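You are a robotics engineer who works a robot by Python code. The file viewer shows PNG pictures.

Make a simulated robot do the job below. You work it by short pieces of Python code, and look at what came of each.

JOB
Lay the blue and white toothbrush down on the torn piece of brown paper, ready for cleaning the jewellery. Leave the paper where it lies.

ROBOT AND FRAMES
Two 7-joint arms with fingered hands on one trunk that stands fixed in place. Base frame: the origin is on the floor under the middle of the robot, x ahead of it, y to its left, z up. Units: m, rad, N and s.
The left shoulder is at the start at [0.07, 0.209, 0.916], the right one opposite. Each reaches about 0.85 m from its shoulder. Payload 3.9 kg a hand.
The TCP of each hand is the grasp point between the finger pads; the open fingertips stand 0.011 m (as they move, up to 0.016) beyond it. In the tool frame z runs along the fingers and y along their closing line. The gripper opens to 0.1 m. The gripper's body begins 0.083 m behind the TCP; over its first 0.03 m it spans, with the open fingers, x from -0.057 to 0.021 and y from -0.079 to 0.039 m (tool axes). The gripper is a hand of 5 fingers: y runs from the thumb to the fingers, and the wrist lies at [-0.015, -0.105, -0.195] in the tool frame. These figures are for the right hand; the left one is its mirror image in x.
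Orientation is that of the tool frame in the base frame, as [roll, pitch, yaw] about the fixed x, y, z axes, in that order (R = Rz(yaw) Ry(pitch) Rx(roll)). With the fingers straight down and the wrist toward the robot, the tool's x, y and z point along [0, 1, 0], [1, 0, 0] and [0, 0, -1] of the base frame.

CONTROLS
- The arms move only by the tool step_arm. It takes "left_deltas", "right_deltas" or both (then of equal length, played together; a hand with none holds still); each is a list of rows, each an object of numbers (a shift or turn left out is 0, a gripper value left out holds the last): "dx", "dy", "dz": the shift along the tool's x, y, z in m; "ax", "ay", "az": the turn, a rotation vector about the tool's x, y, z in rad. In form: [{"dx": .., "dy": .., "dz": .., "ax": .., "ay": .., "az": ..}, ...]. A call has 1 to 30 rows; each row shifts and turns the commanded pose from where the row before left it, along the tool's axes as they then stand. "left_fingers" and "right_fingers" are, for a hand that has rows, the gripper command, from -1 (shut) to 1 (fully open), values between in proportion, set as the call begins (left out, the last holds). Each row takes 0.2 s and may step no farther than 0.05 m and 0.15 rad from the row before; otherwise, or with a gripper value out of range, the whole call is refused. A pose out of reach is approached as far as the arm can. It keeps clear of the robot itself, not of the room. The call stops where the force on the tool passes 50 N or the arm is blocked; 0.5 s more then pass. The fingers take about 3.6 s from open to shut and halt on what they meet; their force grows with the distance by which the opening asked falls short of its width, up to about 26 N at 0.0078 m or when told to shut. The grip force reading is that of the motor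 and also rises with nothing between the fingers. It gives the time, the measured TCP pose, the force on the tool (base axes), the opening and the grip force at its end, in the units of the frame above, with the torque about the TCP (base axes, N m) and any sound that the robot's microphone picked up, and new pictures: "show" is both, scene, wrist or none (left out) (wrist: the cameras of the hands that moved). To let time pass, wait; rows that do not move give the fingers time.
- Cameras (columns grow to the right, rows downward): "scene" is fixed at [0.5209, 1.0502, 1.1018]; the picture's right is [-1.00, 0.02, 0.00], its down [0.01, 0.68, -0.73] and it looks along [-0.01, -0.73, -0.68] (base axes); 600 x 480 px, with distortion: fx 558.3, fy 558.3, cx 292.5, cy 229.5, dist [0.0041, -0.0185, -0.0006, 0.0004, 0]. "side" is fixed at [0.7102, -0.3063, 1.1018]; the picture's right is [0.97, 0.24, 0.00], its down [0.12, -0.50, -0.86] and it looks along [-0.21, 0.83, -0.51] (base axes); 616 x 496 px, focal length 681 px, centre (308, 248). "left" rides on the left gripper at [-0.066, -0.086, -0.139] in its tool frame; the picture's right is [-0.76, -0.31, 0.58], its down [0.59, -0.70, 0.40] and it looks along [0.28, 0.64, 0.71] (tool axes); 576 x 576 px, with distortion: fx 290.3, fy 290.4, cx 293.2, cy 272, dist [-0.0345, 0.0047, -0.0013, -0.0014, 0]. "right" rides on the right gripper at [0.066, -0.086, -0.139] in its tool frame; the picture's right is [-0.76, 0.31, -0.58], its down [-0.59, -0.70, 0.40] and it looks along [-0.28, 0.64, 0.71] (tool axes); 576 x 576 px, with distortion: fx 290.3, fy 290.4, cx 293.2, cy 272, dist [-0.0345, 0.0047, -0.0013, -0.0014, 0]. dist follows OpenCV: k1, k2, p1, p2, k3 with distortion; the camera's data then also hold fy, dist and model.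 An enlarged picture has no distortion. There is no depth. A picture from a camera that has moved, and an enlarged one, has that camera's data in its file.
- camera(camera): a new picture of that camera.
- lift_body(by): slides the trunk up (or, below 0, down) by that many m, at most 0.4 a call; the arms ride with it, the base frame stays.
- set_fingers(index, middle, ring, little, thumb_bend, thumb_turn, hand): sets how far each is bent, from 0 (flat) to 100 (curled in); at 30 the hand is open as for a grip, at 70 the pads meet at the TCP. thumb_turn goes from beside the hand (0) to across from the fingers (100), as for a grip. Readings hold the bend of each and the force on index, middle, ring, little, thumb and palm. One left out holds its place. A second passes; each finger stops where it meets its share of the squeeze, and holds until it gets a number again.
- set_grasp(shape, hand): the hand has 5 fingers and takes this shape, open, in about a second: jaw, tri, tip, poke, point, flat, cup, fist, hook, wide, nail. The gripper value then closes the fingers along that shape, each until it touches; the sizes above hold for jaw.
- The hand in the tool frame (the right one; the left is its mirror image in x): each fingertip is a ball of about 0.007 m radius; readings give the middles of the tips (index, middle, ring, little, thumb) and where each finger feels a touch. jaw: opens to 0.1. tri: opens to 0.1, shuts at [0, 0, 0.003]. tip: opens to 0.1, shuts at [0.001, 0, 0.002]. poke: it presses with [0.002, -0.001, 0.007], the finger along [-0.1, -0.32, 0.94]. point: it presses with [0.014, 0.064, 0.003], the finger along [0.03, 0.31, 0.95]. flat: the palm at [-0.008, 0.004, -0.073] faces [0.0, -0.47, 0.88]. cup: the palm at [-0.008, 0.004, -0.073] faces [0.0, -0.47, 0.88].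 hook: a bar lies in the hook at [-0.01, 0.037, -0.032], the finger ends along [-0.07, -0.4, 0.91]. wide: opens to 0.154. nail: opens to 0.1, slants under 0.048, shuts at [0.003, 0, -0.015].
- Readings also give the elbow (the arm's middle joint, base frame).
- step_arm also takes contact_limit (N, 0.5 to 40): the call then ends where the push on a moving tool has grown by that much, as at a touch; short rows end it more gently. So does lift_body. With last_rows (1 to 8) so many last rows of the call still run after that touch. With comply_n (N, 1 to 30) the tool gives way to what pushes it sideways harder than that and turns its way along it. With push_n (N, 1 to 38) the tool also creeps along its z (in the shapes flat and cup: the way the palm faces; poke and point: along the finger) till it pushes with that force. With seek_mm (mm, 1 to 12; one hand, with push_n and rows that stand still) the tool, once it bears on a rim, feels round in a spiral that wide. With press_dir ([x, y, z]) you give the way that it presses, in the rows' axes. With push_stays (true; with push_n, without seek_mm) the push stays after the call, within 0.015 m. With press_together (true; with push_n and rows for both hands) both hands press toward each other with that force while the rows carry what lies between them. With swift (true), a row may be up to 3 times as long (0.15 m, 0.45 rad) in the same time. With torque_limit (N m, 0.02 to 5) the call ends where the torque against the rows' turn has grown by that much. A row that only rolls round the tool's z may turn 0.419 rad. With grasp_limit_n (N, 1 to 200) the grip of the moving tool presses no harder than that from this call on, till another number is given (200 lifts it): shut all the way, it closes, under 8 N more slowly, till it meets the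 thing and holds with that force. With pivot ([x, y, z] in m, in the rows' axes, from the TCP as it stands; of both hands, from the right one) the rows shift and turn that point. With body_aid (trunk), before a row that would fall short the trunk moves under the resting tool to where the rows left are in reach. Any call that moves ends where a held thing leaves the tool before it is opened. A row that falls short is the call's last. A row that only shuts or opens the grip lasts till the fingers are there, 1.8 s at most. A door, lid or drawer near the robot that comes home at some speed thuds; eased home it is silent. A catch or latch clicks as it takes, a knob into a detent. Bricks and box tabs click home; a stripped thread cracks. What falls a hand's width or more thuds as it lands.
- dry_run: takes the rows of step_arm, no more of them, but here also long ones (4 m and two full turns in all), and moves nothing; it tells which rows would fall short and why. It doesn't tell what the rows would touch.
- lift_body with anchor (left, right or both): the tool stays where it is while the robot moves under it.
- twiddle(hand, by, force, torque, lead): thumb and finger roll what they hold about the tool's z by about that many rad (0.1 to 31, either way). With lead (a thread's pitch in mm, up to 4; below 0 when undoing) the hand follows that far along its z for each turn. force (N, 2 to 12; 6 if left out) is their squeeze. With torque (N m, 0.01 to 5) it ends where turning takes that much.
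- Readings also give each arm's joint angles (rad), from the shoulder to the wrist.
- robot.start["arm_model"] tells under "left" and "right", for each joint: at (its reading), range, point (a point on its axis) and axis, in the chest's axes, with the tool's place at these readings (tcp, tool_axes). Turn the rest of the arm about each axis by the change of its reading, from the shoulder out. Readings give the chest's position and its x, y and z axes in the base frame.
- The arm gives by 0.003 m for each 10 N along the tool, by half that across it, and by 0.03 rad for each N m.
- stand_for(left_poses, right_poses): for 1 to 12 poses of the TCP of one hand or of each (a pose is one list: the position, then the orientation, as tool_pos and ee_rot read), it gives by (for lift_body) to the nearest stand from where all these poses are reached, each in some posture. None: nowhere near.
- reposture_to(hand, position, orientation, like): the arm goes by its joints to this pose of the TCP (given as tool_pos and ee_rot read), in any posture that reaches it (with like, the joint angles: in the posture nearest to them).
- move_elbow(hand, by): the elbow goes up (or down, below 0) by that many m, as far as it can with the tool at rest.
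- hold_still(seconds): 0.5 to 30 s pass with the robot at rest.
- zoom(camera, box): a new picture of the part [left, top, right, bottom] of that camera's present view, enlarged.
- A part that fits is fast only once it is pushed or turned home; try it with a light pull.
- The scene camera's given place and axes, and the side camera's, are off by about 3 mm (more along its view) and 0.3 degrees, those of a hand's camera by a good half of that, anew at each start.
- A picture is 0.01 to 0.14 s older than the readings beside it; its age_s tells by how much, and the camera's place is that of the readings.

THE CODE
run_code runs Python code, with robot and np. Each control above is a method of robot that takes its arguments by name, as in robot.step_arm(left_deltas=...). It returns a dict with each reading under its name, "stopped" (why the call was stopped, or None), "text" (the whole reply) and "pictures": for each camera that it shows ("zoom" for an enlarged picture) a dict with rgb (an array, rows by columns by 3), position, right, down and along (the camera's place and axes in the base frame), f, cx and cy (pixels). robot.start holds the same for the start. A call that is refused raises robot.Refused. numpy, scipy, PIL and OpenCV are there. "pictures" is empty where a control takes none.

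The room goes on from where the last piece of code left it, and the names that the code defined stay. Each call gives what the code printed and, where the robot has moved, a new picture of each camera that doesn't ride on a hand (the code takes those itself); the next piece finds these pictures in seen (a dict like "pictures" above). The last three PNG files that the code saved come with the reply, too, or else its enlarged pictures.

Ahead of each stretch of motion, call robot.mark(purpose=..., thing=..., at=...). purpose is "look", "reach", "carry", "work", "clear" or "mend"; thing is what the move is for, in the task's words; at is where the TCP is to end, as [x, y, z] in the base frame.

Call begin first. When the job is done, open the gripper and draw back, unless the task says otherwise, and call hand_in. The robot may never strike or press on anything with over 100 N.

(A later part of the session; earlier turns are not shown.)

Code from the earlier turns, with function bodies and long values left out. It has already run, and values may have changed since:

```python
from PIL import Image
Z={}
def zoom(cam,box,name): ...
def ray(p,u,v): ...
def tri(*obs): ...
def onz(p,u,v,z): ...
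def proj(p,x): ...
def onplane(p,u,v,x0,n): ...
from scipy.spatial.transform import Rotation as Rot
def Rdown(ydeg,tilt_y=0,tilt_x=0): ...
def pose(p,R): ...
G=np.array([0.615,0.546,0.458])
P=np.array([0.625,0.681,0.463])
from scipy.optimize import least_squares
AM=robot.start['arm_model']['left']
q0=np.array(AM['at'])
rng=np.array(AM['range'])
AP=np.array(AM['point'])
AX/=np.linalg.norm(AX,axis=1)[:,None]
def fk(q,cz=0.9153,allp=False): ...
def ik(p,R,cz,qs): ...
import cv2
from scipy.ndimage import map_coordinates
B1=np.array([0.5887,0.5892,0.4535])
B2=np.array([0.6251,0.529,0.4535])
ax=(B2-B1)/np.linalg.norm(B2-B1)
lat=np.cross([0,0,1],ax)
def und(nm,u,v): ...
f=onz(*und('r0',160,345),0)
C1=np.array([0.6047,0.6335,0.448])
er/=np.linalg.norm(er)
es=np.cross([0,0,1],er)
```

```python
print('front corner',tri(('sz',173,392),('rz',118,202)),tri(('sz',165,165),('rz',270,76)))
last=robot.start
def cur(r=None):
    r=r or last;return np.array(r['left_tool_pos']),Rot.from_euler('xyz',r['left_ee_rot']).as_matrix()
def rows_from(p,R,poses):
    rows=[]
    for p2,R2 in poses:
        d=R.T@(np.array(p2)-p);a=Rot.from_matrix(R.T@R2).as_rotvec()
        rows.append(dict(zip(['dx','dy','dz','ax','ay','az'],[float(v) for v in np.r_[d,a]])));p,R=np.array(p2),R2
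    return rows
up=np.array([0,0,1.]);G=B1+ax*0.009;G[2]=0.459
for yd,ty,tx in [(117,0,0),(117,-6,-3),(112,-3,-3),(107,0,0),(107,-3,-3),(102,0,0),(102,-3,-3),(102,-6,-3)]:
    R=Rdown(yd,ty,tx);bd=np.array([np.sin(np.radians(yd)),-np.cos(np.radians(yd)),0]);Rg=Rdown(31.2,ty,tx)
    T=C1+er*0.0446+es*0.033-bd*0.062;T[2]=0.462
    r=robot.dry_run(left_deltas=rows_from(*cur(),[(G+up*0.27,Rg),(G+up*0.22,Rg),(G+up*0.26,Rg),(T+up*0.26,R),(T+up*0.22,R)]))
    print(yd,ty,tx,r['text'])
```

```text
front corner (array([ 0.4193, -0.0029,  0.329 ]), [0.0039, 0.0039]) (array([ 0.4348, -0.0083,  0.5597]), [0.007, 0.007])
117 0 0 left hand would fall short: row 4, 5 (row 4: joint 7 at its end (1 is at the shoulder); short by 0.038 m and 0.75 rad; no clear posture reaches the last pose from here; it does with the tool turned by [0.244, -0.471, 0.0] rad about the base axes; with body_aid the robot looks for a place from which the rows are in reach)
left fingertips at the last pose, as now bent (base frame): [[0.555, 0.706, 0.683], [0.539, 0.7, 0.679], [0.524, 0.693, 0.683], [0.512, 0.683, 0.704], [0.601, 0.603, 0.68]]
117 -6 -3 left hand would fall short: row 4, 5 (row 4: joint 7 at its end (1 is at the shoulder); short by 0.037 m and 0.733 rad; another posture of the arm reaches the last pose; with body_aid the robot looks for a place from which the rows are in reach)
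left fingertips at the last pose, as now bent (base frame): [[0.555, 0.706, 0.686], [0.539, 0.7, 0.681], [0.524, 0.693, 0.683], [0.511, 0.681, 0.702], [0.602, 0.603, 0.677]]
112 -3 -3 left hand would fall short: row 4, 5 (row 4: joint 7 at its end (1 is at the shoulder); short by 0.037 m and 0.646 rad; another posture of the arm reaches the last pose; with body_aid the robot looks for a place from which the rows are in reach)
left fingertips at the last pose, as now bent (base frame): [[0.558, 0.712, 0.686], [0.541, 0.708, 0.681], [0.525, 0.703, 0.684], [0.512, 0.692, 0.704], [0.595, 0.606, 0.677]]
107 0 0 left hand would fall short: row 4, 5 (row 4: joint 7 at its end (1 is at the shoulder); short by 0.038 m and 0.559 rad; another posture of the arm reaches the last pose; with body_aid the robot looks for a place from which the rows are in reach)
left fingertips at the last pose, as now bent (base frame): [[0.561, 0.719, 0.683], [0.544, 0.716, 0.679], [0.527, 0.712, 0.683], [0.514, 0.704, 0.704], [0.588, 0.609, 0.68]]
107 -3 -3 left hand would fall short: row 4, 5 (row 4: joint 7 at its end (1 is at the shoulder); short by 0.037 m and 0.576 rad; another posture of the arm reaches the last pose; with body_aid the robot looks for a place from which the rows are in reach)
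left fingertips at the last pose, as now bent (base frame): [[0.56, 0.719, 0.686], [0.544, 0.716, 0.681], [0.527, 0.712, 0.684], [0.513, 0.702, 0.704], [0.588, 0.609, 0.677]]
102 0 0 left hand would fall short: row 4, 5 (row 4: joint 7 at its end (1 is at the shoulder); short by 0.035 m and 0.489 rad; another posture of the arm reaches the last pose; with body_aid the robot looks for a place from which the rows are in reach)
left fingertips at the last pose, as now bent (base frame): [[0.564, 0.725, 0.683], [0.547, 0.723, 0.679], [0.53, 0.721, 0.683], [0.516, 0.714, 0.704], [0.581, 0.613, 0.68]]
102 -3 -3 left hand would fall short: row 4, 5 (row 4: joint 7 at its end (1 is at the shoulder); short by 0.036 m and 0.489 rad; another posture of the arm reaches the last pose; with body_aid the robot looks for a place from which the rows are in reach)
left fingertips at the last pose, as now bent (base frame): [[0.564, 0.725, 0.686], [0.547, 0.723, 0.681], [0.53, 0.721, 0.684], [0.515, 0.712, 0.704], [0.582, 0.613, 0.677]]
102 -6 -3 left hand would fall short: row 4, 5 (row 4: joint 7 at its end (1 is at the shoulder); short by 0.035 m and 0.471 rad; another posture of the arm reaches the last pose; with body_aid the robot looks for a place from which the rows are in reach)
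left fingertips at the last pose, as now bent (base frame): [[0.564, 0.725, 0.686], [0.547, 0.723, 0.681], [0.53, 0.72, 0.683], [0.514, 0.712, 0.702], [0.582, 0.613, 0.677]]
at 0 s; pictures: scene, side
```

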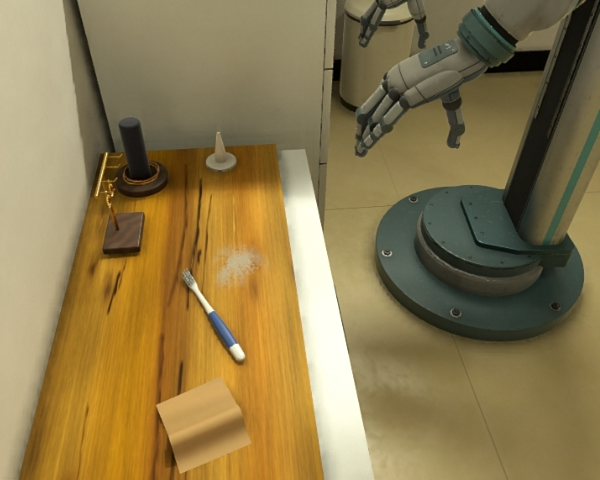

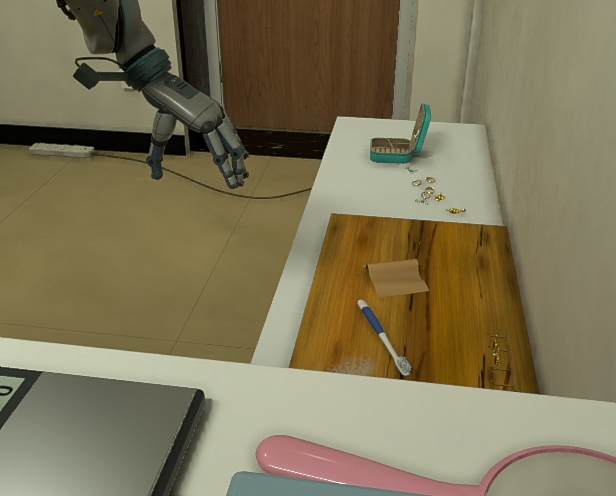

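```python
from scipy.spatial.transform import Slerp
def interp(p0,R0,p1,R1,n):
    sl=Slerp([0,1],Rot.from_matrix([R0,R1]));return [(p0+(p1-p0)*t,sl(t).as_matrix()) for t in np.arange(1,n+1)/n]
def swivel(q):
    ps=fk(q,allp=True)[2];u=ps[5]-ps[1];u/=np.linalg.norm(u);e=ps[2]-ps[1];e-=u*(e@u);v=up-u*u[2];v/=np.linalg.norm(v);l=np.cross(v,u)
    return round(float(np.degrees(np.arctan2(e@l,e@v))))
yd,ty,tx=107,-3,-3
R=Rdown(yd,ty,tx);bd=np.array([np.sin(np.radians(yd)),-np.cos(np.radians(yd)),0]);Rg=Rdown(31.2,ty,tx)
T=C1+er*0.0446+es*0.033-bd*0.062;T[2]=0.462
q=q0.copy();print('start',q,swivel(q))
for p_,R_ in interp(*cur(),G+up*0.27,Rg,8)+interp(G+up*0.27,Rg,T+up*0.22,R,8):
    q,e=ik(p_,R_,0.9153,q);print(q,round(e,4),swivel(q))
rs=np.random.RandomState(0);sols=[]
for i in range(60):
    q,e=ik(G+up*0.27,Rg,0.9153,rs.uniform(rng[:,0],rng[:,1]))
    if e>1e-3: continue
    qa=q.copy();mm=9;em=0
    for p_,R_ in interp(G+up*0.22,Rg,T+up*0.22,R,8):
        q,e=ik(p_,R_,0.9153,q);em=max(em,e);m=np.minimum(q-rng[:,0],rng[:,1]-q);m[3]=9;mm=min(mm,m.min())
    sols.append((np.sign(qa[5]),swivel(qa),qa,q,round(mm,2),round(em,4)))
for s in sorted(sols,key=lambda s:s[:2]): print(s[1],np.round(s[2],2),np.round(s[3],2),swivel(s[3]),s[4],s[5])
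```

```text
start [ 2.4023 -0.0148 -1.094   2.1839 -1.8265  1.2947  0.5994] -37
[ 2.3477 -0.0258 -1.0778  2.1063 -1.7623  1.263   0.7271] 0.0 -40
[ 2.2938 -0.0335 -1.069   2.0216 -1.7098  1.2259  0.8646] 0.0 -42
[ 2.239  -0.0369 -1.0663  1.9302 -1.667   1.1824  1.0097] 0.0 -44
[ 2.1831 -0.0352 -1.0694  1.8313 -1.6357  1.1341  1.1635] 0.0 -47
[ 2.1256 -0.0276 -1.0781  1.7234 -1.6181  1.083   1.3275] 0.0 -49
[ 2.0653 -0.0134 -1.093   1.6049 -1.6162  1.0324  1.5039] 0.0 -52
[ 2.0003  0.0086 -1.1158  1.4729 -1.6319  0.9864  1.6956] 0.0 -55
[ 1.9288  0.0404 -1.1496  1.3229 -1.6663  0.9504  1.9059] 0.0 -58
[ 1.8782  0.0066 -1.1895  1.3271 -1.673   0.875   2.1308] 0.0 -62
[ 1.8027 -0.0235 -1.2569  1.311  -1.7105  0.8401  2.3889] 0.0 -68
[ 1.7233 -0.0379 -1.3302  1.2735 -1.7923  0.8358  2.6728] 0.0 -74
[ 1.6372 -0.0345 -1.4168  1.2128 -1.896   0.877   2.9597] 0.0 -81
[ 1.2612  0.0214 -1.9148  1.2    -1.5709  1.2748  3.002 ] 0.0162 -116
[ 1.2705  0.0321 -1.8824  1.2297 -1.5708  1.288   3.002 ] 0.0438 -115
[ 1.2843  0.0437 -1.8447  1.2577 -1.5708  1.296   3.002 ] 0.0715 -113
[ 1.3167  0.049  -1.7791  1.2914 -1.5708  1.2705  3.002 ] 0.0993 -109
-164 [ 0.84  0.34 -2.49  1.32 -2.66 -1.8   0.33] [ 0.76  0.49 -2.57  1.18 -2.86 -1.96  1.63] -175 0.0 0.0766
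-158 [ 0.88  0.29 -2.43  1.32 -2.75 -1.79  0.26] [ 0.76  0.49 -2.57  1.18 -2.86 -1.96  1.63] -175 0.0 0.0766
-151 [ 0.94  0.23 -2.34  1.32 -2.86 -1.77  0.18] [ 0.76  0.49 -2.57  1.18 -2.86 -1.96  1.63] -175 0.0 0.0766
-151 [ 0.94  0.23 -2.34  1.32 -2.86 -1.77  0.18] [ 0.76  0.49 -2.57  1.18 -2.86 -1.96  1.63] -175 0.0 0.0766
-151 [ 0.94  0.23 -2.34  1.32 -2.86 -1.77  0.18] [ 0.76  0.49 -2.57  1.18 -2.86 -1.96  1.63] -175 0.0 0.0766
-5 [ 2.39  0.45 -0.54  1.32  0.72 -0.38 -0.52] [ 1.63  0.28 -1.18  0.61  0.88 -1.23  1.62] -66 0.5 0.0
10 [ 2.48  0.6  -0.39  1.32  0.05 -0.33 -0.07] [ 1.71  0.33 -0.94  0.61  0.56 -1.19  1.69] -51 0.59 0.0
74 [-0.78  1.84 -2.55  1.32 -1.44 -0.91  0.88] [-1.15  2.2  -2.57  0.91 -1.27 -1.48  2.29] 51 0.0 0.0198
75 [ 2.32  1.32  0.65  1.32 -1.46 -0.93  0.88] [ 1.8   0.8   0.62  0.61 -1.1  -1.51  2.16] 45 0.75 0.0
81 [-1.01  1.78 -2.24  1.32 -1.51 -0.99  0.89] [-1.15  2.2  -2.57  0.91 -1.27 -1.48  2.29] 51 0.0 0.0198
83 [-1.11  1.77 -2.12  1.32 -1.53 -1.02  0.89] [-1.15  2.2  -2.57  0.91 -1.27 -1.48  2.29] 51 0.0 0.0198
84 [ 1.95  1.38  1.13  1.32 -1.54 -1.04  0.89] [ 1.68  0.88  1.05  0.61 -1.39 -1.63  2.19] 65 0.81 0.0
84 [-1.15  1.76 -2.07  1.32 -1.53 -1.03  0.89] [-1.15  2.2  -2.57  0.91 -1.27 -1.48  2.29] 51 0.0 0.0198
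89 [ 1.65  1.4   1.48  1.32 -1.58 -1.09  0.89] [ 1.55  0.91  1.4   0.61 -1.6  -1.72  2.2 ] 80 0.8 0.0
103 [ 0.9   1.34  2.4   1.32 -1.7  -1.24  0.88] [ 1.23  0.85  2.28  0.61 -2.16 -1.88  2.14] 118 0.23 0.0
107 [ 0.79  1.3   2.56  1.32 -1.73 -1.29  0.87] [ 1.19  0.83  2.4   0.61 -2.24 -1.89  2.12] 123 0.09 0.0
-172 [ 0.78  0.41 -2.57  1.32 -0.55  1.81  2.41] [ 1.32  0.05 -1.78  1.29 -1.57  1.27  3.  ] -109 0.0 0.0993
-172 [ 0.78  0.41 -2.57  1.32 -0.55  1.81  2.41] [ 1.32  0.05 -1.78  1.29 -1.57  1.27  3.  ] -109 0.0 0.0993
-172 [ 0.78  0.41 -2.57  1.32 -0.55  1.81  2.41] [ 1.32  0.05 -1.78  1.29 -1.57  1.27  3.  ] -109 0.0 0.0993
-172 [ 0.78  0.41 -2.57  1.32 -0.55  1.81  2.41] [ 1.32  0.05 -1.78  1.29 -1.57  1.27  3.  ] -109 0.0 0.0993
-172 [ 0.78  0.41 -2.57  1.32 -0.55  1.81  2.41] [ 1.32  0.05 -1.78  1.29 -1.57  1.27  3.  ] -109 0.0 0.0993
-146 [ 0.99  0.19 -2.28  1.32 -0.88  1.75  2.18] [ 1.32  0.05 -1.78  1.29 -1.57  1.27  3.  ] -109 0.0 0.0993
-93 [ 1.54 -0.04 -1.61  1.32 -1.37  1.34  1.93] [ 1.32  0.05 -1.78  1.29 -1.57  1.27  3.  ] -109 0.0 0.0993
45 [ 2.59  0.99  0.    1.32  1.76  0.58 -2.71] [ 1.88  0.61 -0.04  0.61  1.87  1.3  -1.85] 8 0.54 0.0
65 [ 2.51  1.21  0.33  1.32  1.37  0.8  -2.71] [ 1.85  0.74  0.38  0.61  1.4   1.43 -1.84] 32 0.6 0.0
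73 [-0.78  1.84 -2.57  1.32  1.22  0.91 -2.74] [-1.15  2.2  -2.57  0.91  1.02  1.48 -1.71] 51 0.0 0.0198
78 [ 2.22  1.34  0.78  1.32  1.14  0.96 -2.77] [ 1.77  0.83  0.73  0.61  1.05  1.54 -1.88] 50 0.55 0.0
80 [-0.98  1.79 -2.29  1.32  1.12  0.98 -2.78] [-1.15  2.2  -2.57  0.91  1.02  1.48 -1.71] 51 0.0 0.0198
80 [-1.    1.78 -2.25  1.32  1.11  0.99 -2.78] [-1.15  2.2  -2.57  0.91  1.02  1.48 -1.71] 51 0.0 0.0198
80 [ 2.17  1.35  0.85  1.32  1.12  0.98 -2.78] [ 1.76  0.84  0.79  0.61  1.    1.56 -1.88] 53 0.54 0.0
82 [ 2.06  1.37  0.99  1.32  1.08  1.01 -2.79] [ 1.72  0.86  0.9   0.61  0.9   1.59 -1.9 ] 58 0.52 0.0
86 [ 1.86  1.39  1.23  1.32  1.02  1.05 -2.82] [ 1.65  0.89  1.11  0.61  0.72  1.65 -1.94] 68 0.48 0.0
88 [ 1.73  1.4   1.38  1.32  0.99  1.08 -2.83] [ 1.6   0.9   1.25  0.61  0.6   1.69 -1.97] 74 0.46 0.0
90 [ 1.61  1.4   1.53  1.32  0.96  1.1  -2.84] [ 1.56  0.91  1.36  0.61  0.52  1.71 -1.99] 78 0.45 0.0
91 [ 1.54  1.4   1.61  1.32  0.94  1.11 -2.85] [ 1.53  0.91  1.44  0.61  0.46  1.73 -2.  ] 82 0.44 0.0
93 [ 1.37  1.4   1.81  1.32  0.91  1.14 -2.87] [ 1.47  0.91  1.61  0.61  0.32  1.77 -2.04] 89 0.41 0.0
99 [ 1.04  1.36  2.22  1.32  0.81  1.21 -2.92] [ 1.32  0.89  1.99  0.61  0.02  1.84 -2.13] 105 0.35 0.0
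at 0 s; pictures: none, as the robot has not moved
```

```python
H=G+up*0.29
p0,R0=cur()
for qs in [[2.39,0.45,-0.54,1.32,0.72,-0.38,-0.52],[2.55,0.8,-0.2,1.32,-0.7,-0.42,0.45],[2.59,0.99,0,1.32,-1.1,-0.58,0.7],[2.51,1.21,0.33,1.32,-1.35,-0.8,0.85],[2.32,1.32,0.65,1.32,-1.46,-0.93,0.88],[1.95,1.38,1.13,1.32,-1.54,-1.04,0.89]]:
    q,e=ik(H,Rg,0.9153,np.array(qs));path=[fk(q0+(q-q0)*t,allp=True) for t in np.linspace(0,1,11)]
    ps=np.array([a[0] for a in path]);u=(H-p0)/np.linalg.norm(H-p0)
    print(np.round(q,2),swivel(q),'len',round(np.linalg.norm(np.diff(ps,axis=0),axis=1).sum(),3),'dev',round(np.linalg.norm(np.cross(ps-p0,u),axis=1).max(),3),'min',ps.min(0),'max',ps.max(0),'tilt',round(max(np.degrees(np.arccos(-a[1][2,2])) for a in path)))
print(np.linalg.norm(H-p0))
print('wall side of board',onz('dall',506,122,0.447),onz('dall',574,480,0.447),'front',onz('dall',128,94,0.447))
```

```text
[ 2.41  0.42 -0.57  1.32  0.73 -0.43 -0.48] -6 len 0.369 dev 0.113 min [0.3665 0.4739 0.7115] max [0.5934 0.6649 0.7581] tilt 35
[ 2.6   0.79 -0.2   1.32 -0.67 -0.47  0.48] 30 len 0.286 dev 0.051 min [0.3665 0.4739 0.684 ] max [0.5934 0.5826 0.749 ] tilt 16
[ 2.63  0.99  0.    1.32 -1.05 -0.64  0.72] 47 len 0.323 dev 0.081 min [0.3665 0.4739 0.6534] max [0.5951 0.5815 0.749 ] tilt 11
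[ 2.55  1.21  0.33  1.32 -1.32 -0.86  0.84] 66 len 0.422 dev 0.137 min [0.3665 0.4667 0.6126] max [0.6079 0.5815 0.749 ] tilt 7
[ 2.34  1.32  0.69  1.32 -1.44 -0.99  0.88] 78 len 0.555 dev 0.202 min [0.3665 0.4016 0.5736] max [0.625  0.5815 0.749 ] tilt 6
[ 1.98  1.38  1.15  1.32 -1.52 -1.09  0.89] 86 len 0.743 dev 0.288 min [0.3665 0.3105 0.5279] max [0.6413 0.5815 0.749 ] tilt 11
0.2541532193948151
wall side of board [0.8087 0.9373 0.447 ] [0.8496 0.4583 0.447 ] front [0.4595 0.9075 0.447 ]
at 0 s; pictures: none, as the robot has not moved
```

```python
robot.mark(purpose='reach',thing='blue and white toothbrush',at=[float(v) for v in G])
last=robot.set_grasp(shape='tri',hand='left')
ps=pose(H,Rg)
last=robot.reposture_to(hand='left',position=ps[:3],orientation=ps[3:],like=[2.63,0.95,-0.04,1.32,-1.0,-0.6,0.68]);print(last['text'])
```

```text
clock: 3.8
left_tool_pos: [0.5931, 0.5812, 0.7487]
left_ee_rot: [3.089, 0.055, 2.115]
left_contact_force: [-1.2, 0.4, 0.3]
left_wrist_torque: [-0.01, 0.0, -0.01]
left_gripper_width: 0.1
left_grasp_force: 0.0
left_shape: tri
left_bend: [31.0, 30.0, 93.0, 96.0, 29.0, 98.0]
left_finger forces: [0.1, 0.0, 0.1, 0.1, 0.0, 0.0]
left_fingertips: [[-0.0091, 0.0544, -0.0008], [0.0094, 0.0564, 0.0051], [0.0245, -0.0166, -0.0406], [0.0336, -0.0155, -0.0474], [0.0, -0.0577, 0.0026]]
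left_joint angles: [2.628, 0.96, -0.033, 1.319, -1.005, -0.607, 0.695]
left_elbow: [0.1781, 0.4454, 1.0463]
right_tool_pos: [0.3, 0.0006, 0.6201]
right_ee_rot: [3.142, 0.001, 1.529]
right_contact_force: [0.5, 0.8, 1.5]
right_wrist_torque: [0.02, 0.02, 0.01]
right_gripper_width: 0.0998
right_grasp_force: 0.1
right_shape: jaw
right_bend: [30.0, 30.0, 30.0, 30.0, 30.0, 98.0]
right_finger forces: [0.1, 0.0, 0.0, 0.0, 0.1, 0.1]
right_fingertips: [[0.006, 0.0558, 0.0005], [-0.011, 0.0563, 0.0038], [-0.0279, 0.0571, -0.0002], [-0.0433, 0.0528, -0.0209], [-0.0001, -0.0574, 0.0034]]
right_joint angles: [2.058, 0.145, 0.953, 2.51, 0.482, 1.628, -1.112]
right_elbow: [0.3317, -0.227, 1.0371]
trunk travel left (down, up): [-0.557, 0.283]
chest position: [0.001, 0.0006, 0.9155]
chest axes: [[1.0, 0.0, -0.0001], [0.0, 1.0, 0.0], [0.0001, 0.0, 1.0]]
at 4 s; pictures: scene, side
```

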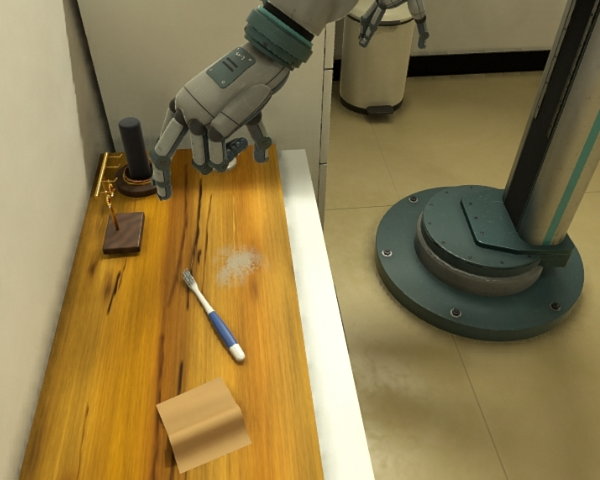

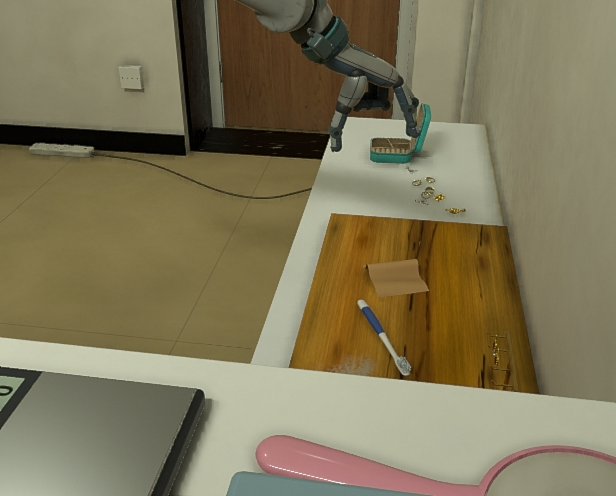

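```python
def shot(nm):
    r=robot.camera(camera='left');p=r['pictures']['left'];Z[nm]=p;Image.fromarray(p['rgb']).save(nm+'.png');return p
def zat(cam,X,h,nm,base=None):
    base=base or robot.start['pictures'][cam];c=proj(base,X);Hh,W=base['rgb'].shape[:2]
    c=[min(max(c[0],h),W-h),min(max(c[1],h),Hh-h)]
    r=robot.zoom(camera=cam,box=[int(c[0]-h),int(c[1]-h),int(c[0]+h),int(c[1]+h)]);p=r['pictures']['zoom'];Z[nm]=p;Image.fromarray(p['rgb']).save(nm+'.png');return p
p=shot('l1');zat('left',B1+ax*0.06,60,'l1b',p)
for yd,ty,tx in [(117,-3,-3),(117,-6,-3),(112,0,0),(112,0,-4),(112,-3,-3),(107,0,0),(107,0,-4),(107,-3,-3),(102,0,0),(102,0,-4),(102,3,-4)]:
    R=Rdown(yd,ty,tx);bd=np.array([np.sin(np.radians(yd)),-np.cos(np.radians(yd)),0]);Rg_=Rdown(31.2,ty,tx)
    T=C1+er*0.0446+es*0.033-bd*0.062;T[2]=0.462
    r=robot.dry_run(left_deltas=rows_from(*cur(),[(G+up*0.22,Rg_),(G+up*0.26,Rg_),(T+up*0.26,R),(T+up*0.22,R)]))
    print(yd,ty,tx,r['text'].split('\n')[0])
```

```text
117 -3 -3 every row is in reach
117 -6 -3 every row is in reach
112 0 0 left hand would fall short: row 4 (row 4: the arm is stretched; short by 0.014 m and 0.017 rad; no clear posture reaches the last pose from here; it does with the tool turned by [0.489, -0.209, 0.0] rad about the base axes; with body_aid the robot looks for a place from which the rows are in reach)
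112 0 -4 every row is in reach
112 -3 -3 every row is in reach
107 0 0 every row is in reach
107 0 -4 every row is in reach
107 -3 -3 every row is in reach
102 0 0 every row is in reach
102 0 -4 every row is in reach
102 3 -4 every row is in reach
at 4 s; pictures: scene, side, l1.png, l1b.png
```

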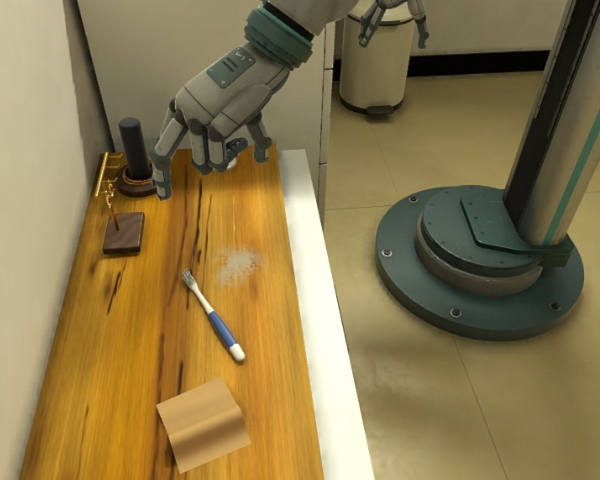

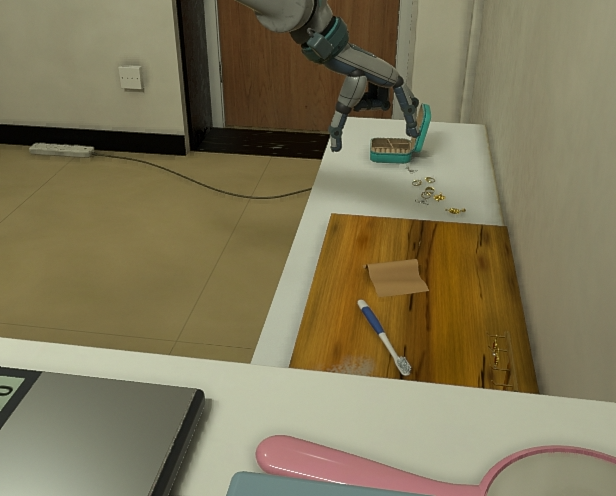

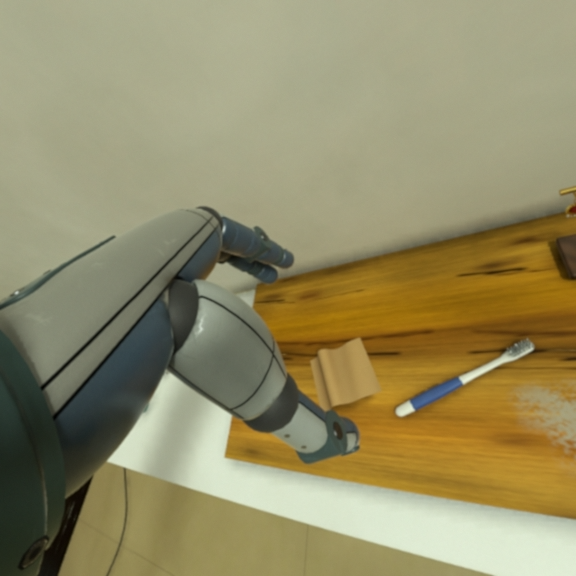

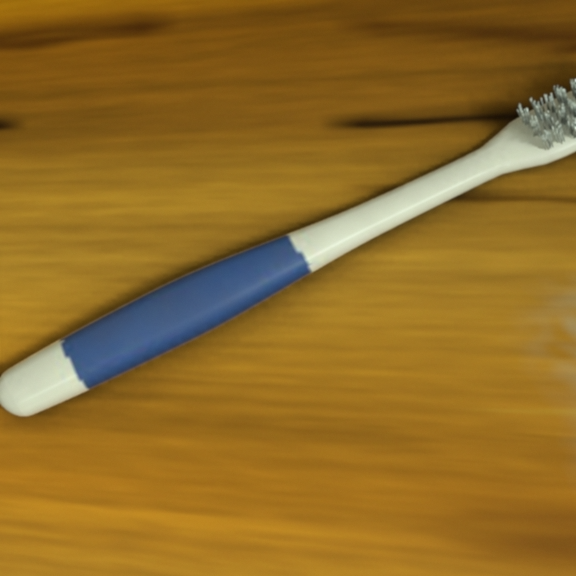

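```python
zat('left',C1+er*0.0446+es*0.05+up*0.005,48,'l1p',Z['l1'])
print(onz('l1b',75,364,0.4525),onz('l1b',300,253,0.4525),onz('l1b',335,123,0.447))
print(tri(('l1b',75,364),('lb',201,448)),tri(('l1b',300,253),('lb',286,288)))
```

```text
[0.5905 0.5899 0.4525] [0.626  0.5302 0.4525] [0.6636 0.519  0.447 ]
(array([0.5907, 0.5906, 0.4501]), [0.0001, 0.0001]) (array([0.6266, 0.5303, 0.4496]), [0.0002, 0.0002])
at 4 s; pictures: l1p.png
```

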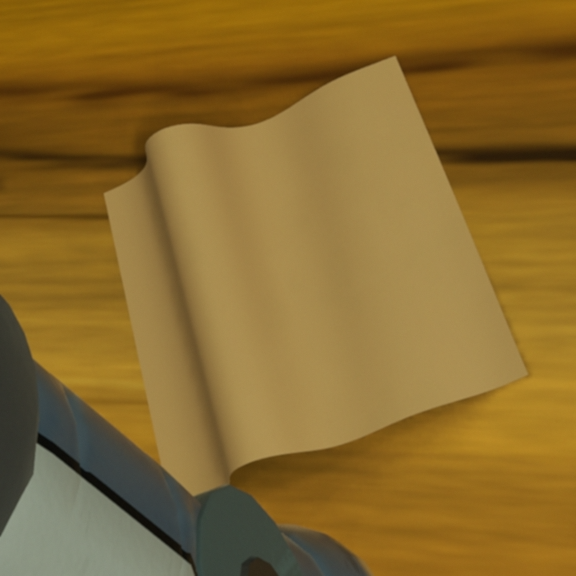

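```python
print(onz('l1p',528,375,0.448),onz('l1p',395,56,0.448),onz('l1p',104,193,0.448))
def dens(L):
    L=np.array(L,float);t=np.linspace(0,len(L)-1,400);return np.c_[np.interp(t,range(len(L)),L[:,0]),np.interp(t,range(len(L)),L[:,1])]
for La,Lb in [([(528,375),(490,389),(450,402),(410,415),(375,431),(340,445),(305,451),(270,456),(245,464),(231,474)],[(178,386),(160,340),(145,300),(130,275),(120,245),(115,205),(111,188),(107,182),(98,195)]),
 ([(395,56),(360,69),(325,85),(295,104),(270,119),(240,127),(215,126),(185,124),(160,131),(146,146)],[(488,346),(470,308),(455,288),(440,274),(427,250),(421,205),(417,165),(410,150)])]:
    Z['t']=dict(Z['dp']);Z['t']['position']=Z['dp']['position']+onz('l1p',*La[0],0.448)-onz('dp',*Lb[0],0.448)
    out=[]
    for u,v in La:
        best=None
        for w in dens(Lb):
            x,_=tri(('l1p',u,v),('t',*w));e_=np.linalg.norm(proj('l1p',x)-[u,v])
            if best is None or e_<best[0]:best=(e_,x)
        d=best[1]-C1;out.append([d@er,d@es,best[1][2]])
    print(np.array(out).T)
last=robot.lift_body(by=-0.21);print(last['text'])
p=shot('l2');zat('left',B1+ax*0.02,90,'l2b',p)
```

```text
[0.6057 0.6337 0.448 ] [0.6854 0.6737 0.448 ] [0.6441 0.762  0.448 ]
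[[ 0.001   0.0006  0.0012  0.0017  0.001  -0.006  -0.0027  0.011   0.0107
   0.0023]
 [-0.0002  0.0091  0.0194  0.0298  0.0392  0.0397  0.0505  0.0759  0.0822
   0.0756]
 [ 0.448   0.4512  0.4521  0.4535  0.4555  0.481   0.476   0.4362  0.4393
   0.4651]]
[[ 0.0577  0.0932  0.0914  0.0904  0.0883  0.0983  0.0891  0.0888  0.0933
   0.1311]
 [-0.0171  0.0114  0.0213  0.0316  0.0391  0.0545  0.0518  0.0563  0.0667
   0.1064]
 [ 0.5157  0.4442  0.449   0.4488  0.4519  0.4352  0.4618  0.4718  0.4657
   0.3864]]
clock: 6.9
left_tool_pos: [0.5937, 0.5815, 0.5393]
left_ee_rot: [3.089, 0.052, 2.115]
left_contact_force: [0.4, -0.3, -0.2]
left_wrist_torque: [0.01, 0.02, 0.01]
left_gripper_width: 0.1
left_grasp_force: 0.1
left_shape: tri
left_bend: [31.0, 30.0, 93.0, 96.0, 29.0, 98.0]
left_finger forces: [0.0, 0.0, 0.0, 0.0, 0.0, 0.0]
left_fingertips: [[-0.0091, 0.0544, -0.0008], [0.0094, 0.0564, 0.0051], [0.0245, -0.0166, -0.0406], [0.0336, -0.0155, -0.0474], [0.0, -0.0577, 0.0026]]
left_joint angles: [2.628, 0.96, -0.031, 1.321, -1.011, -0.607, 0.698]
left_elbow: [0.1794, 0.4454, 0.8321]
right_tool_pos: [0.2987, 0.0003, 0.4121]
right_ee_rot: [3.142, 0.001, 1.529]
right_contact_force: [0.6, 0.1, -0.5]
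right_wrist_torque: [-0.01, 0.01, -0.01]
right_gripper_width: 0.0998
right_grasp_force: 0.1
right_shape: jaw
right_bend: [30.0, 30.0, 30.0, 30.0, 30.0, 98.0]
right_finger forces: [0.0, 0.1, 0.0, 0.0, 0.0, 0.1]
right_fingertips: [[0.006, 0.0558, 0.0005], [-0.011, 0.0563, 0.0038], [-0.0279, 0.0571, -0.0002], [-0.0433, 0.0528, -0.0209], [-0.0001, -0.0574, 0.0034]]
right_joint angles: [2.056, 0.147, 0.955, 2.51, 0.482, 1.632, -1.117]
right_elbow: [0.3329, -0.2262, 0.8282]
trunk travel left (down, up): [-0.347, 0.493]
chest position: [0.0003, -0.0006, 0.7058]
chest axes: [[1.0, 0.0, -0.0001], [0.0, 1.0, -0.0001], [0.0001, 0.0001, 1.0]]
at 7 s; pictures: scene, side, l2.png, l2b.png
```

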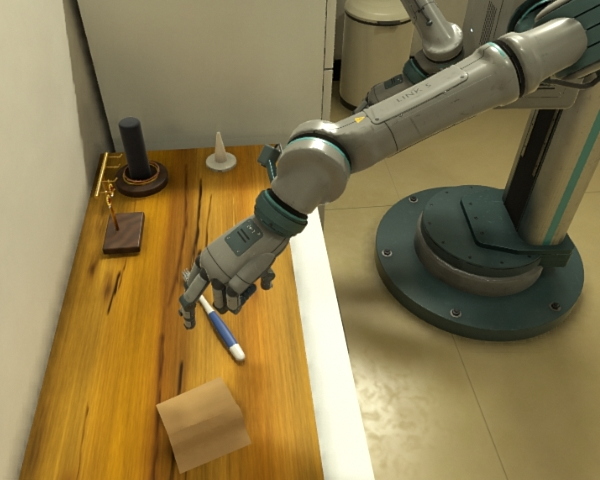

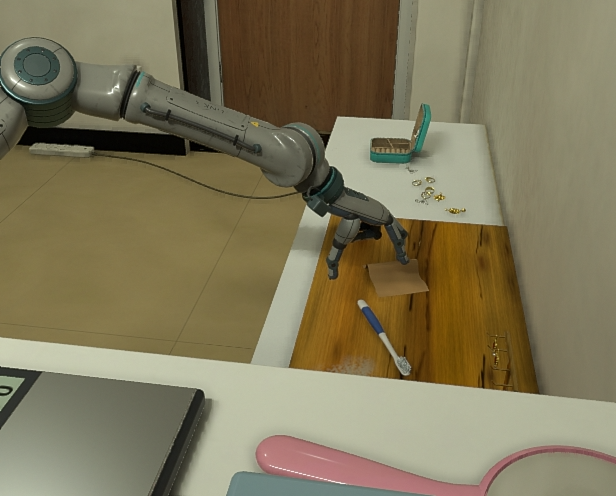

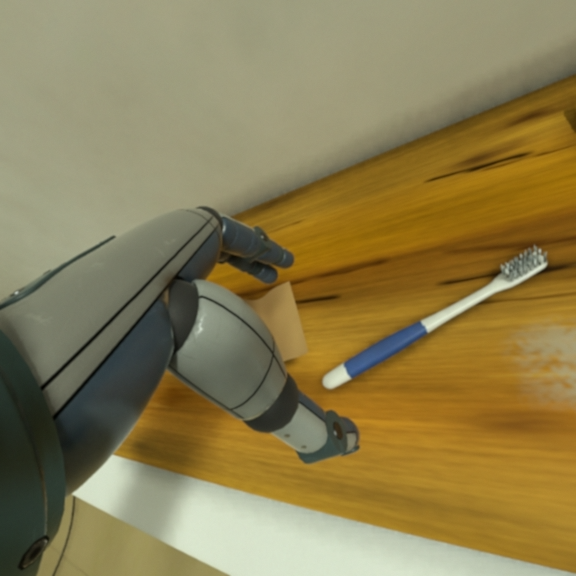

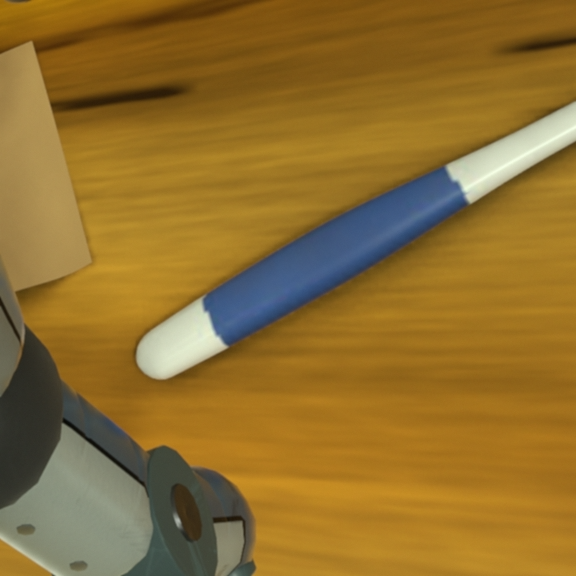

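```python
for n,o in {'b1':[('l2b',215,322),('l1b',75,364),('lb',201,448)],'b2':[('l2b',457,185),('l1b',300,253),('lb',286,288)],'c1':[('l2b',92,263),('l1p',528,375),('lb',112,488)],'c2':[('l2b',32,41),('l1p',395,56)],'knot':[('l2b',499,50),('l1b',335,123),('lb',280,213)]}.items():
    print(n,*tri(*o),onz(*o[0],0.452 if n[0]=='b' else 0.447))
print('butt',onz('l2b',138,367,0.452),'head',onz(*und('l2',548,256),0.450))
for x0,L in [(onz('l1p',528,375,0.448),[(528,375),(490,389),(450,402),(410,415),(375,431),(340,445),(305,451),(270,456),(245,464),(231,474)]),(onz('l1p',395,56,0.448),[(395,56),(360,69),(325,85),(295,104),(270,119),(240,127),(215,126),(185,124),(160,131),(146,146)])]:
    X=np.array([onplane('l1p',u,v,x0,np.array([0.902,0.432,0])) for u,v in L]);print((X-x0)@es,X[:,2])
```

```text
b1 [0.5896 0.5902 0.4511] [0.0012, 0.001, 0.0002] [0.5883 0.5897 0.452 ]
b2 [0.6255 0.5304 0.4503] [0.0013, 0.0009, 0.0006] [0.6236 0.5304 0.452 ]
c1 [0.6051 0.6344 0.4464] [0.0014, 0.0008, 0.0009] [0.6038 0.6329 0.447 ]
c2 [0.6874 0.6775 0.4401] [0.0006, 0.0006] [0.6827 0.6722 0.447 ]
knot [0.6635 0.5194 0.4447] [0.0018, 0.0007, 0.0012] [0.6608 0.5203 0.447 ]
butt [0.5755 0.6106 0.452 ] head [0.6718 0.4487 0.45  ]
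[0.     0.0099 0.0199 0.0299 0.0404 0.0503 0.0573 0.0638 0.0702 0.076 ] [0.448  0.449  0.4515 0.454  0.4526 0.4527 0.4592 0.4663 0.468  0.4647]
[0.     0.0101 0.0211 0.0322 0.0413 0.0494 0.0538 0.0586 0.0654 0.0727] [0.448  0.4502 0.4507 0.4481 0.4464 0.4501 0.4575 0.4668 0.4696 0.4651]
at 7 s; pictures: none, as the robot has not moved
```

```python
b1=np.array([0.589,0.590,0.4515]);ax=np.array([0.511,-0.8596,0]);ax/=np.linalg.norm(ax)
G=b1+ax*0.007;Rg=Rdown(30.7,-1,-4)
def smooth(p0,R0,p1,R1,n):
    sl=Slerp([0,1],Rot.from_matrix([R0,R1]));ts=np.arange(1,n+1)/n;ts=ts*ts*(3-2*ts)
    return [(p0+(p1-p0)*t,sl(min(t,1)).as_matrix()) for t in ts]
Gt=G-Rg[:,2]*0.005;Gt[2]=0.459
robot.mark(purpose='reach',thing='blue and white toothbrush',at=[float(v) for v in Gt])
A=Gt.copy();A[2]=0.474
last=robot.step_arm(left_deltas=rows_from(*cur(),smooth(*cur(),A,Rg,13)),left_fingers=-0.46)
def rep(r):
    for k in ['stopped','clock','left_tool_pos','left_ee_rot','left_contact_force','left_wrist_torque','left_gripper_width','left_grasp_force','left_bend','left_finger forces','left_fingertips','left_joint angles','chest position']: print(k,r.get(k))
    print([l for l in r['text'].split('\n') if not l.startswith(('left_','right_','chest','trunk','clock')) or 'touch' in l])
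rep(last)
p=shot('l3');zat('left',G,80,'l3b',p);zat('side',G+up*0.01,40,'d3')
pp,RR=cur();print(np.array(last['left_fingertips'])@RR.T+pp)
```

```text
stopped None
clock 9.8
left_tool_pos [0.5914, 0.5834, 0.4744]
left_ee_rot [3.073, 0.022, 2.104]
left_contact_force [0.3, -1.2, 0.4]
left_wrist_torque [-0.01, 0.02, 0.0]
left_gripper_width 0.0278
left_grasp_force 0.1
left_bend [60.0, 59.0, 94.0, 96.0, 60.0, 100.0]
left_finger forces [0.0, 0.1, 0.1, 0.0, 0.1, 0.1]
left_fingertips [[-0.0091, 0.0207, 0.0045], [0.0091, 0.0212, 0.0032], [0.024, -0.0167, -0.0408], [0.0343, -0.0156, -0.0486], [0.0001, -0.0213, 0.003]]
left_joint angles [2.468, 0.916, -0.077, 1.332, -1.112, -0.387, 0.749]
chest position [0.0002, -0.0006, 0.7057]
["left joints allow a turn about the tool's z of: [1.047, -1.571]"]
[[0.6141 0.5862 0.4715]
 [0.6052 0.6021 0.4725]
 [0.562  0.5949 0.5134]
 [0.5572 0.6042 0.5211]
 [0.5733 0.5727 0.4699]]
at 10 s; pictures: scene, side, l3.png, l3b.png, d3.png
```

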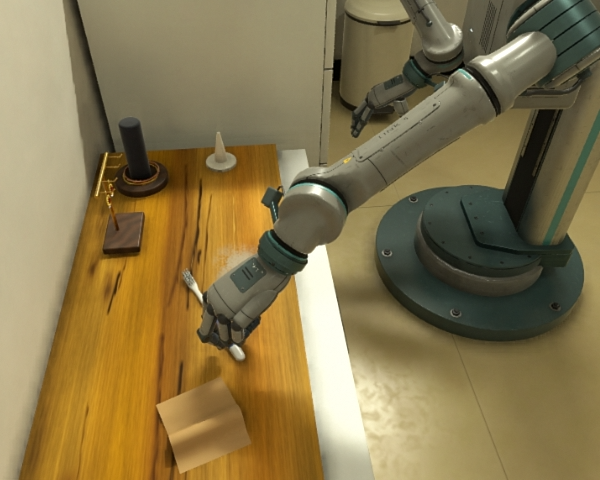

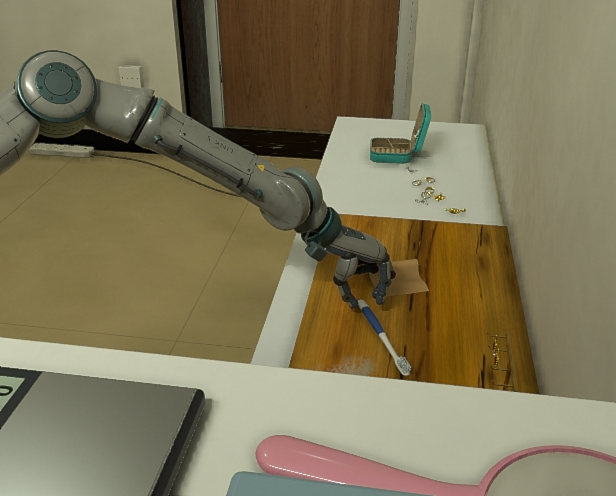

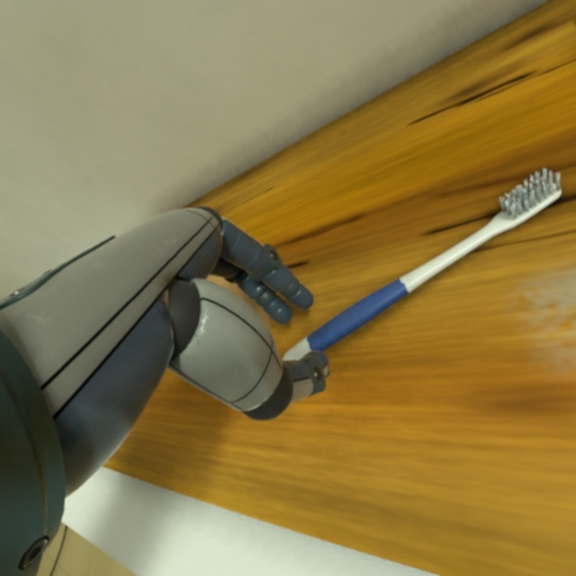

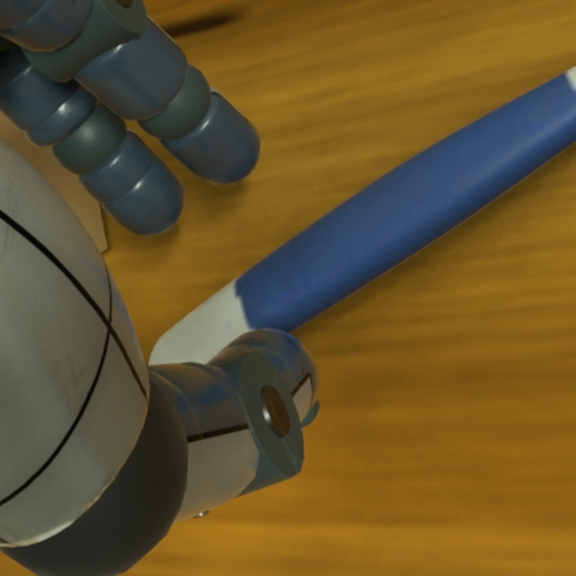

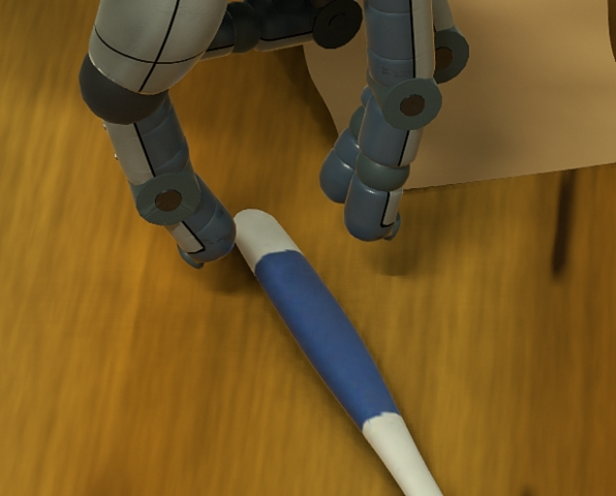

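```python
tips=np.array(last['left_fingertips'])@RR.T+pp
print([proj('l3b',t) for t in tips[[0,1,4]]],[proj('d3',t) for t in tips[[0,1,4]]])
lat=np.cross(up,ax)
im=Z['l3b']['rgb'].astype(float);bl=(im[...,2]+1)/(im[...,0]+im[...,2]+2)
for s in [0.02,0.03,0.04,0.05]:
    X=b1+ax*s;ts=np.arange(-0.012,0.012,0.0001);uv=np.array([proj('l3b',X+lat*t) for t in ts]);m=ts[map_coordinates(bl,[uv[:,1],uv[:,0]],order=1)>0.42];print(s,m.min(),m.max())
print(proj('d3',b1),proj('d3',b1+ax*0.07),(tips[[0,1,4]]-b1)@lat)
```

```text
[array([234.1429, 136.296 ]), array([153.8844, 187.3997]), array([273.8674, 369.9084])] [array([394.7126, 225.7046]), array([369.9332, 183.6728]), array([228.607 , 238.0923])]
0.02 -0.008000000000000024 0.008299999999999877
0.03 -0.008000000000000024 0.008399999999999876
0.04 -0.007800000000000026 0.008099999999999878
0.05 -0.007400000000000028 0.007399999999999882
[297.1409 266.7259] [399.371  425.6799] [ 0.0196  0.0201 -0.0224]
at 10 s; pictures: none, as the robot has not moved
```

```python
Rg=Rdown(30.7,-3,-2)
Gt=b1+ax*0.0085;Gt[2]=0.462
poses=interp(*cur(),Gt,Rg,3)+[(Gt-up*0.002*k,Rg) for k in range(1,6)]
last=robot.step_arm(left_deltas=rows_from(*cur(),poses),contact_limit=3);rep(last)
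pp,RR=cur();print(np.array(last['left_fingertips'])@RR.T+pp)
p=shot('l4');zat('left',G,80,'l4b',p);zat('side',G+up*0.01,40,'d4')
```

```text
stopped stopped in row 7 (left hand): the force on the tool changed by as much as was asked; the commanded pose now lies on the row's line, as far along as the tool got
clock 11.7
left_tool_pos [0.5934, 0.5827, 0.4574]
left_ee_rot [3.102, 0.049, 2.109]
left_contact_force [-0.6, -0.5, 0.4]
left_wrist_torque [0.0, 0.05, 0.03]
left_gripper_width 0.0286
left_grasp_force 0.1
left_bend [60.0, 59.0, 94.0, 96.0, 59.0, 100.0]
left_finger forces [0.0, 0.0, 0.0, 0.0, 0.3, 0.1]
left_fingertips [[-0.0091, 0.0207, 0.0045], [0.0091, 0.0212, 0.0032], [0.024, -0.0167, -0.0408], [0.0343, -0.0156, -0.0486], [0.0001, -0.0213, 0.003]]
left_joint angles [2.393, 0.976, 0.026, 1.279, -1.084, -0.435, 0.707]
chest position [-0.001, 0.0005, 0.7057]
["left joints allow a turn about the tool's z of: [1.047, -1.571]", "stopped in row 7 (left hand): the force on the tool changed by as much as was asked; the commanded pose now lies on the row's line, as far along as the tool got"]
[[0.6161 0.5854 0.4542]
 [0.6071 0.6013 0.4546]
 [0.5644 0.5956 0.4963]
 [0.5596 0.6052 0.5036]
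 [0.5753 0.5718 0.4536]]
at 12 s; pictures: scene, side, l4.png, l4b.png, d4.png
```

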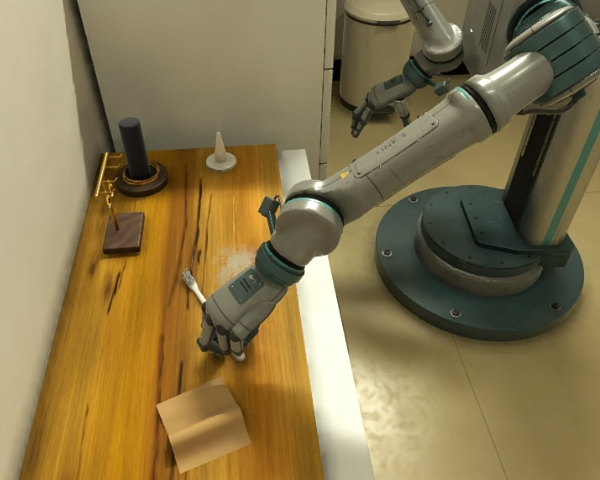

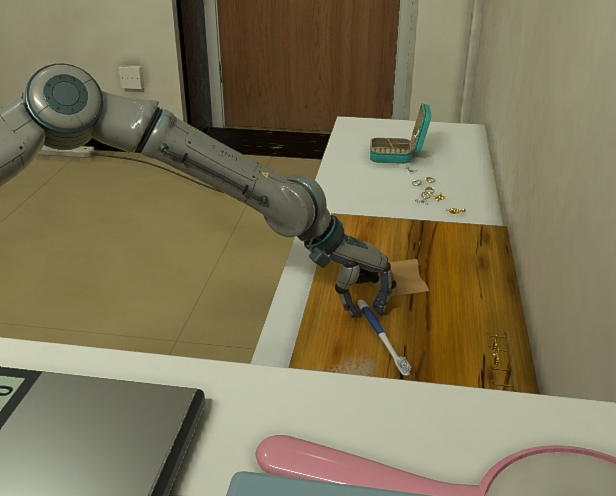

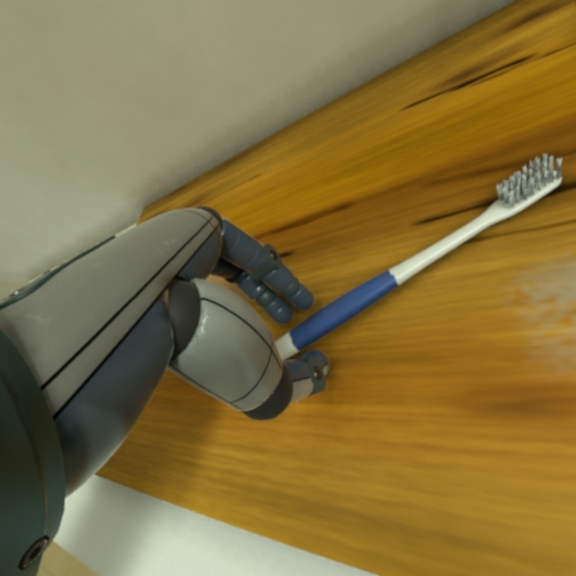

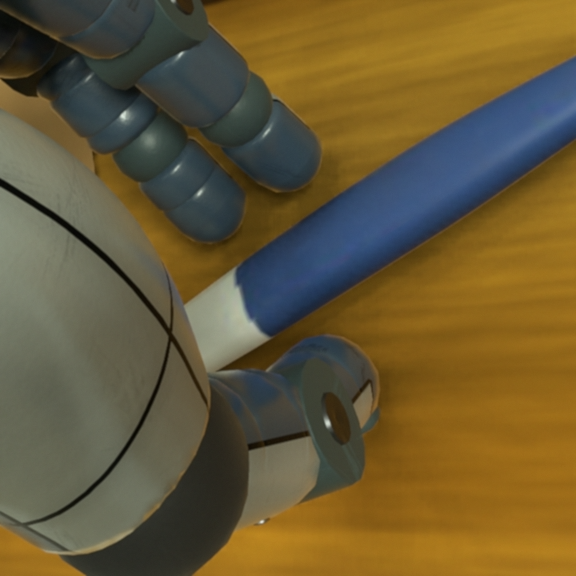

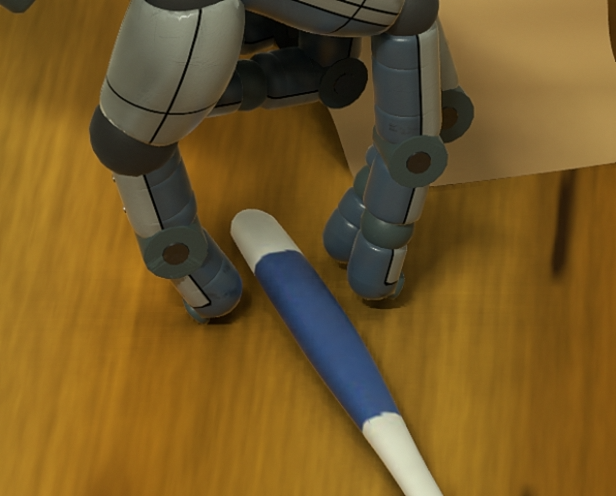

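```python
last=robot.step_arm(left_deltas=[{'dz':0.0}],left_fingers=-1,grasp_limit_n=7);rep(last)
pp,RR=cur();print(np.array(last['left_fingertips'])@RR.T+pp)
p=shot('l5');zat('left',G,80,'l5b',p);zat('side',G+up*0.01,40,'d5')
```

```text
stopped None
clock 13.4
left_tool_pos [0.5934, 0.5837, 0.4584]
left_ee_rot [3.101, 0.049, 2.109]
left_contact_force [-0.1, 0.8, 1.2]
left_wrist_torque [0.01, -0.03, -0.01]
left_gripper_width 0.0129
left_grasp_force 7.1
left_bend [66.0, 67.0, 97.0, 100.0, 66.0, 100.0]
left_finger forces [1.5, 2.9, 0.1, 0.0, 4.6, 0.1]
left_fingertips [[-0.0082, 0.0142, 0.0023], [0.0088, 0.012, 0.0033], [0.0228, -0.018, -0.0455], [0.0315, -0.0174, -0.0553], [-0.0015, -0.0104, 0.0024]]
left_joint angles [2.395, 0.974, 0.024, 1.279, -1.086, -0.433, 0.707]
chest position [-0.0011, 0.0004, 0.7058]
['left_touch: [[-0.0085, 0.009, 0.0059], [0.0077, 0.0069, 0.0062], -, -, [-0.0008, -0.0048, 0.004]]', "left joints allow a turn about the tool's z of: [1.047, -1.571]"]
[[0.6099 0.5839 0.4571]
 [0.5994 0.5973 0.4552]
 [0.5636 0.595  0.502 ]
 [0.559  0.6029 0.5113]
 [0.5854 0.577  0.4557]]
at 13 s; pictures: scene, side, l5.png, l5b.png, d5.png
```

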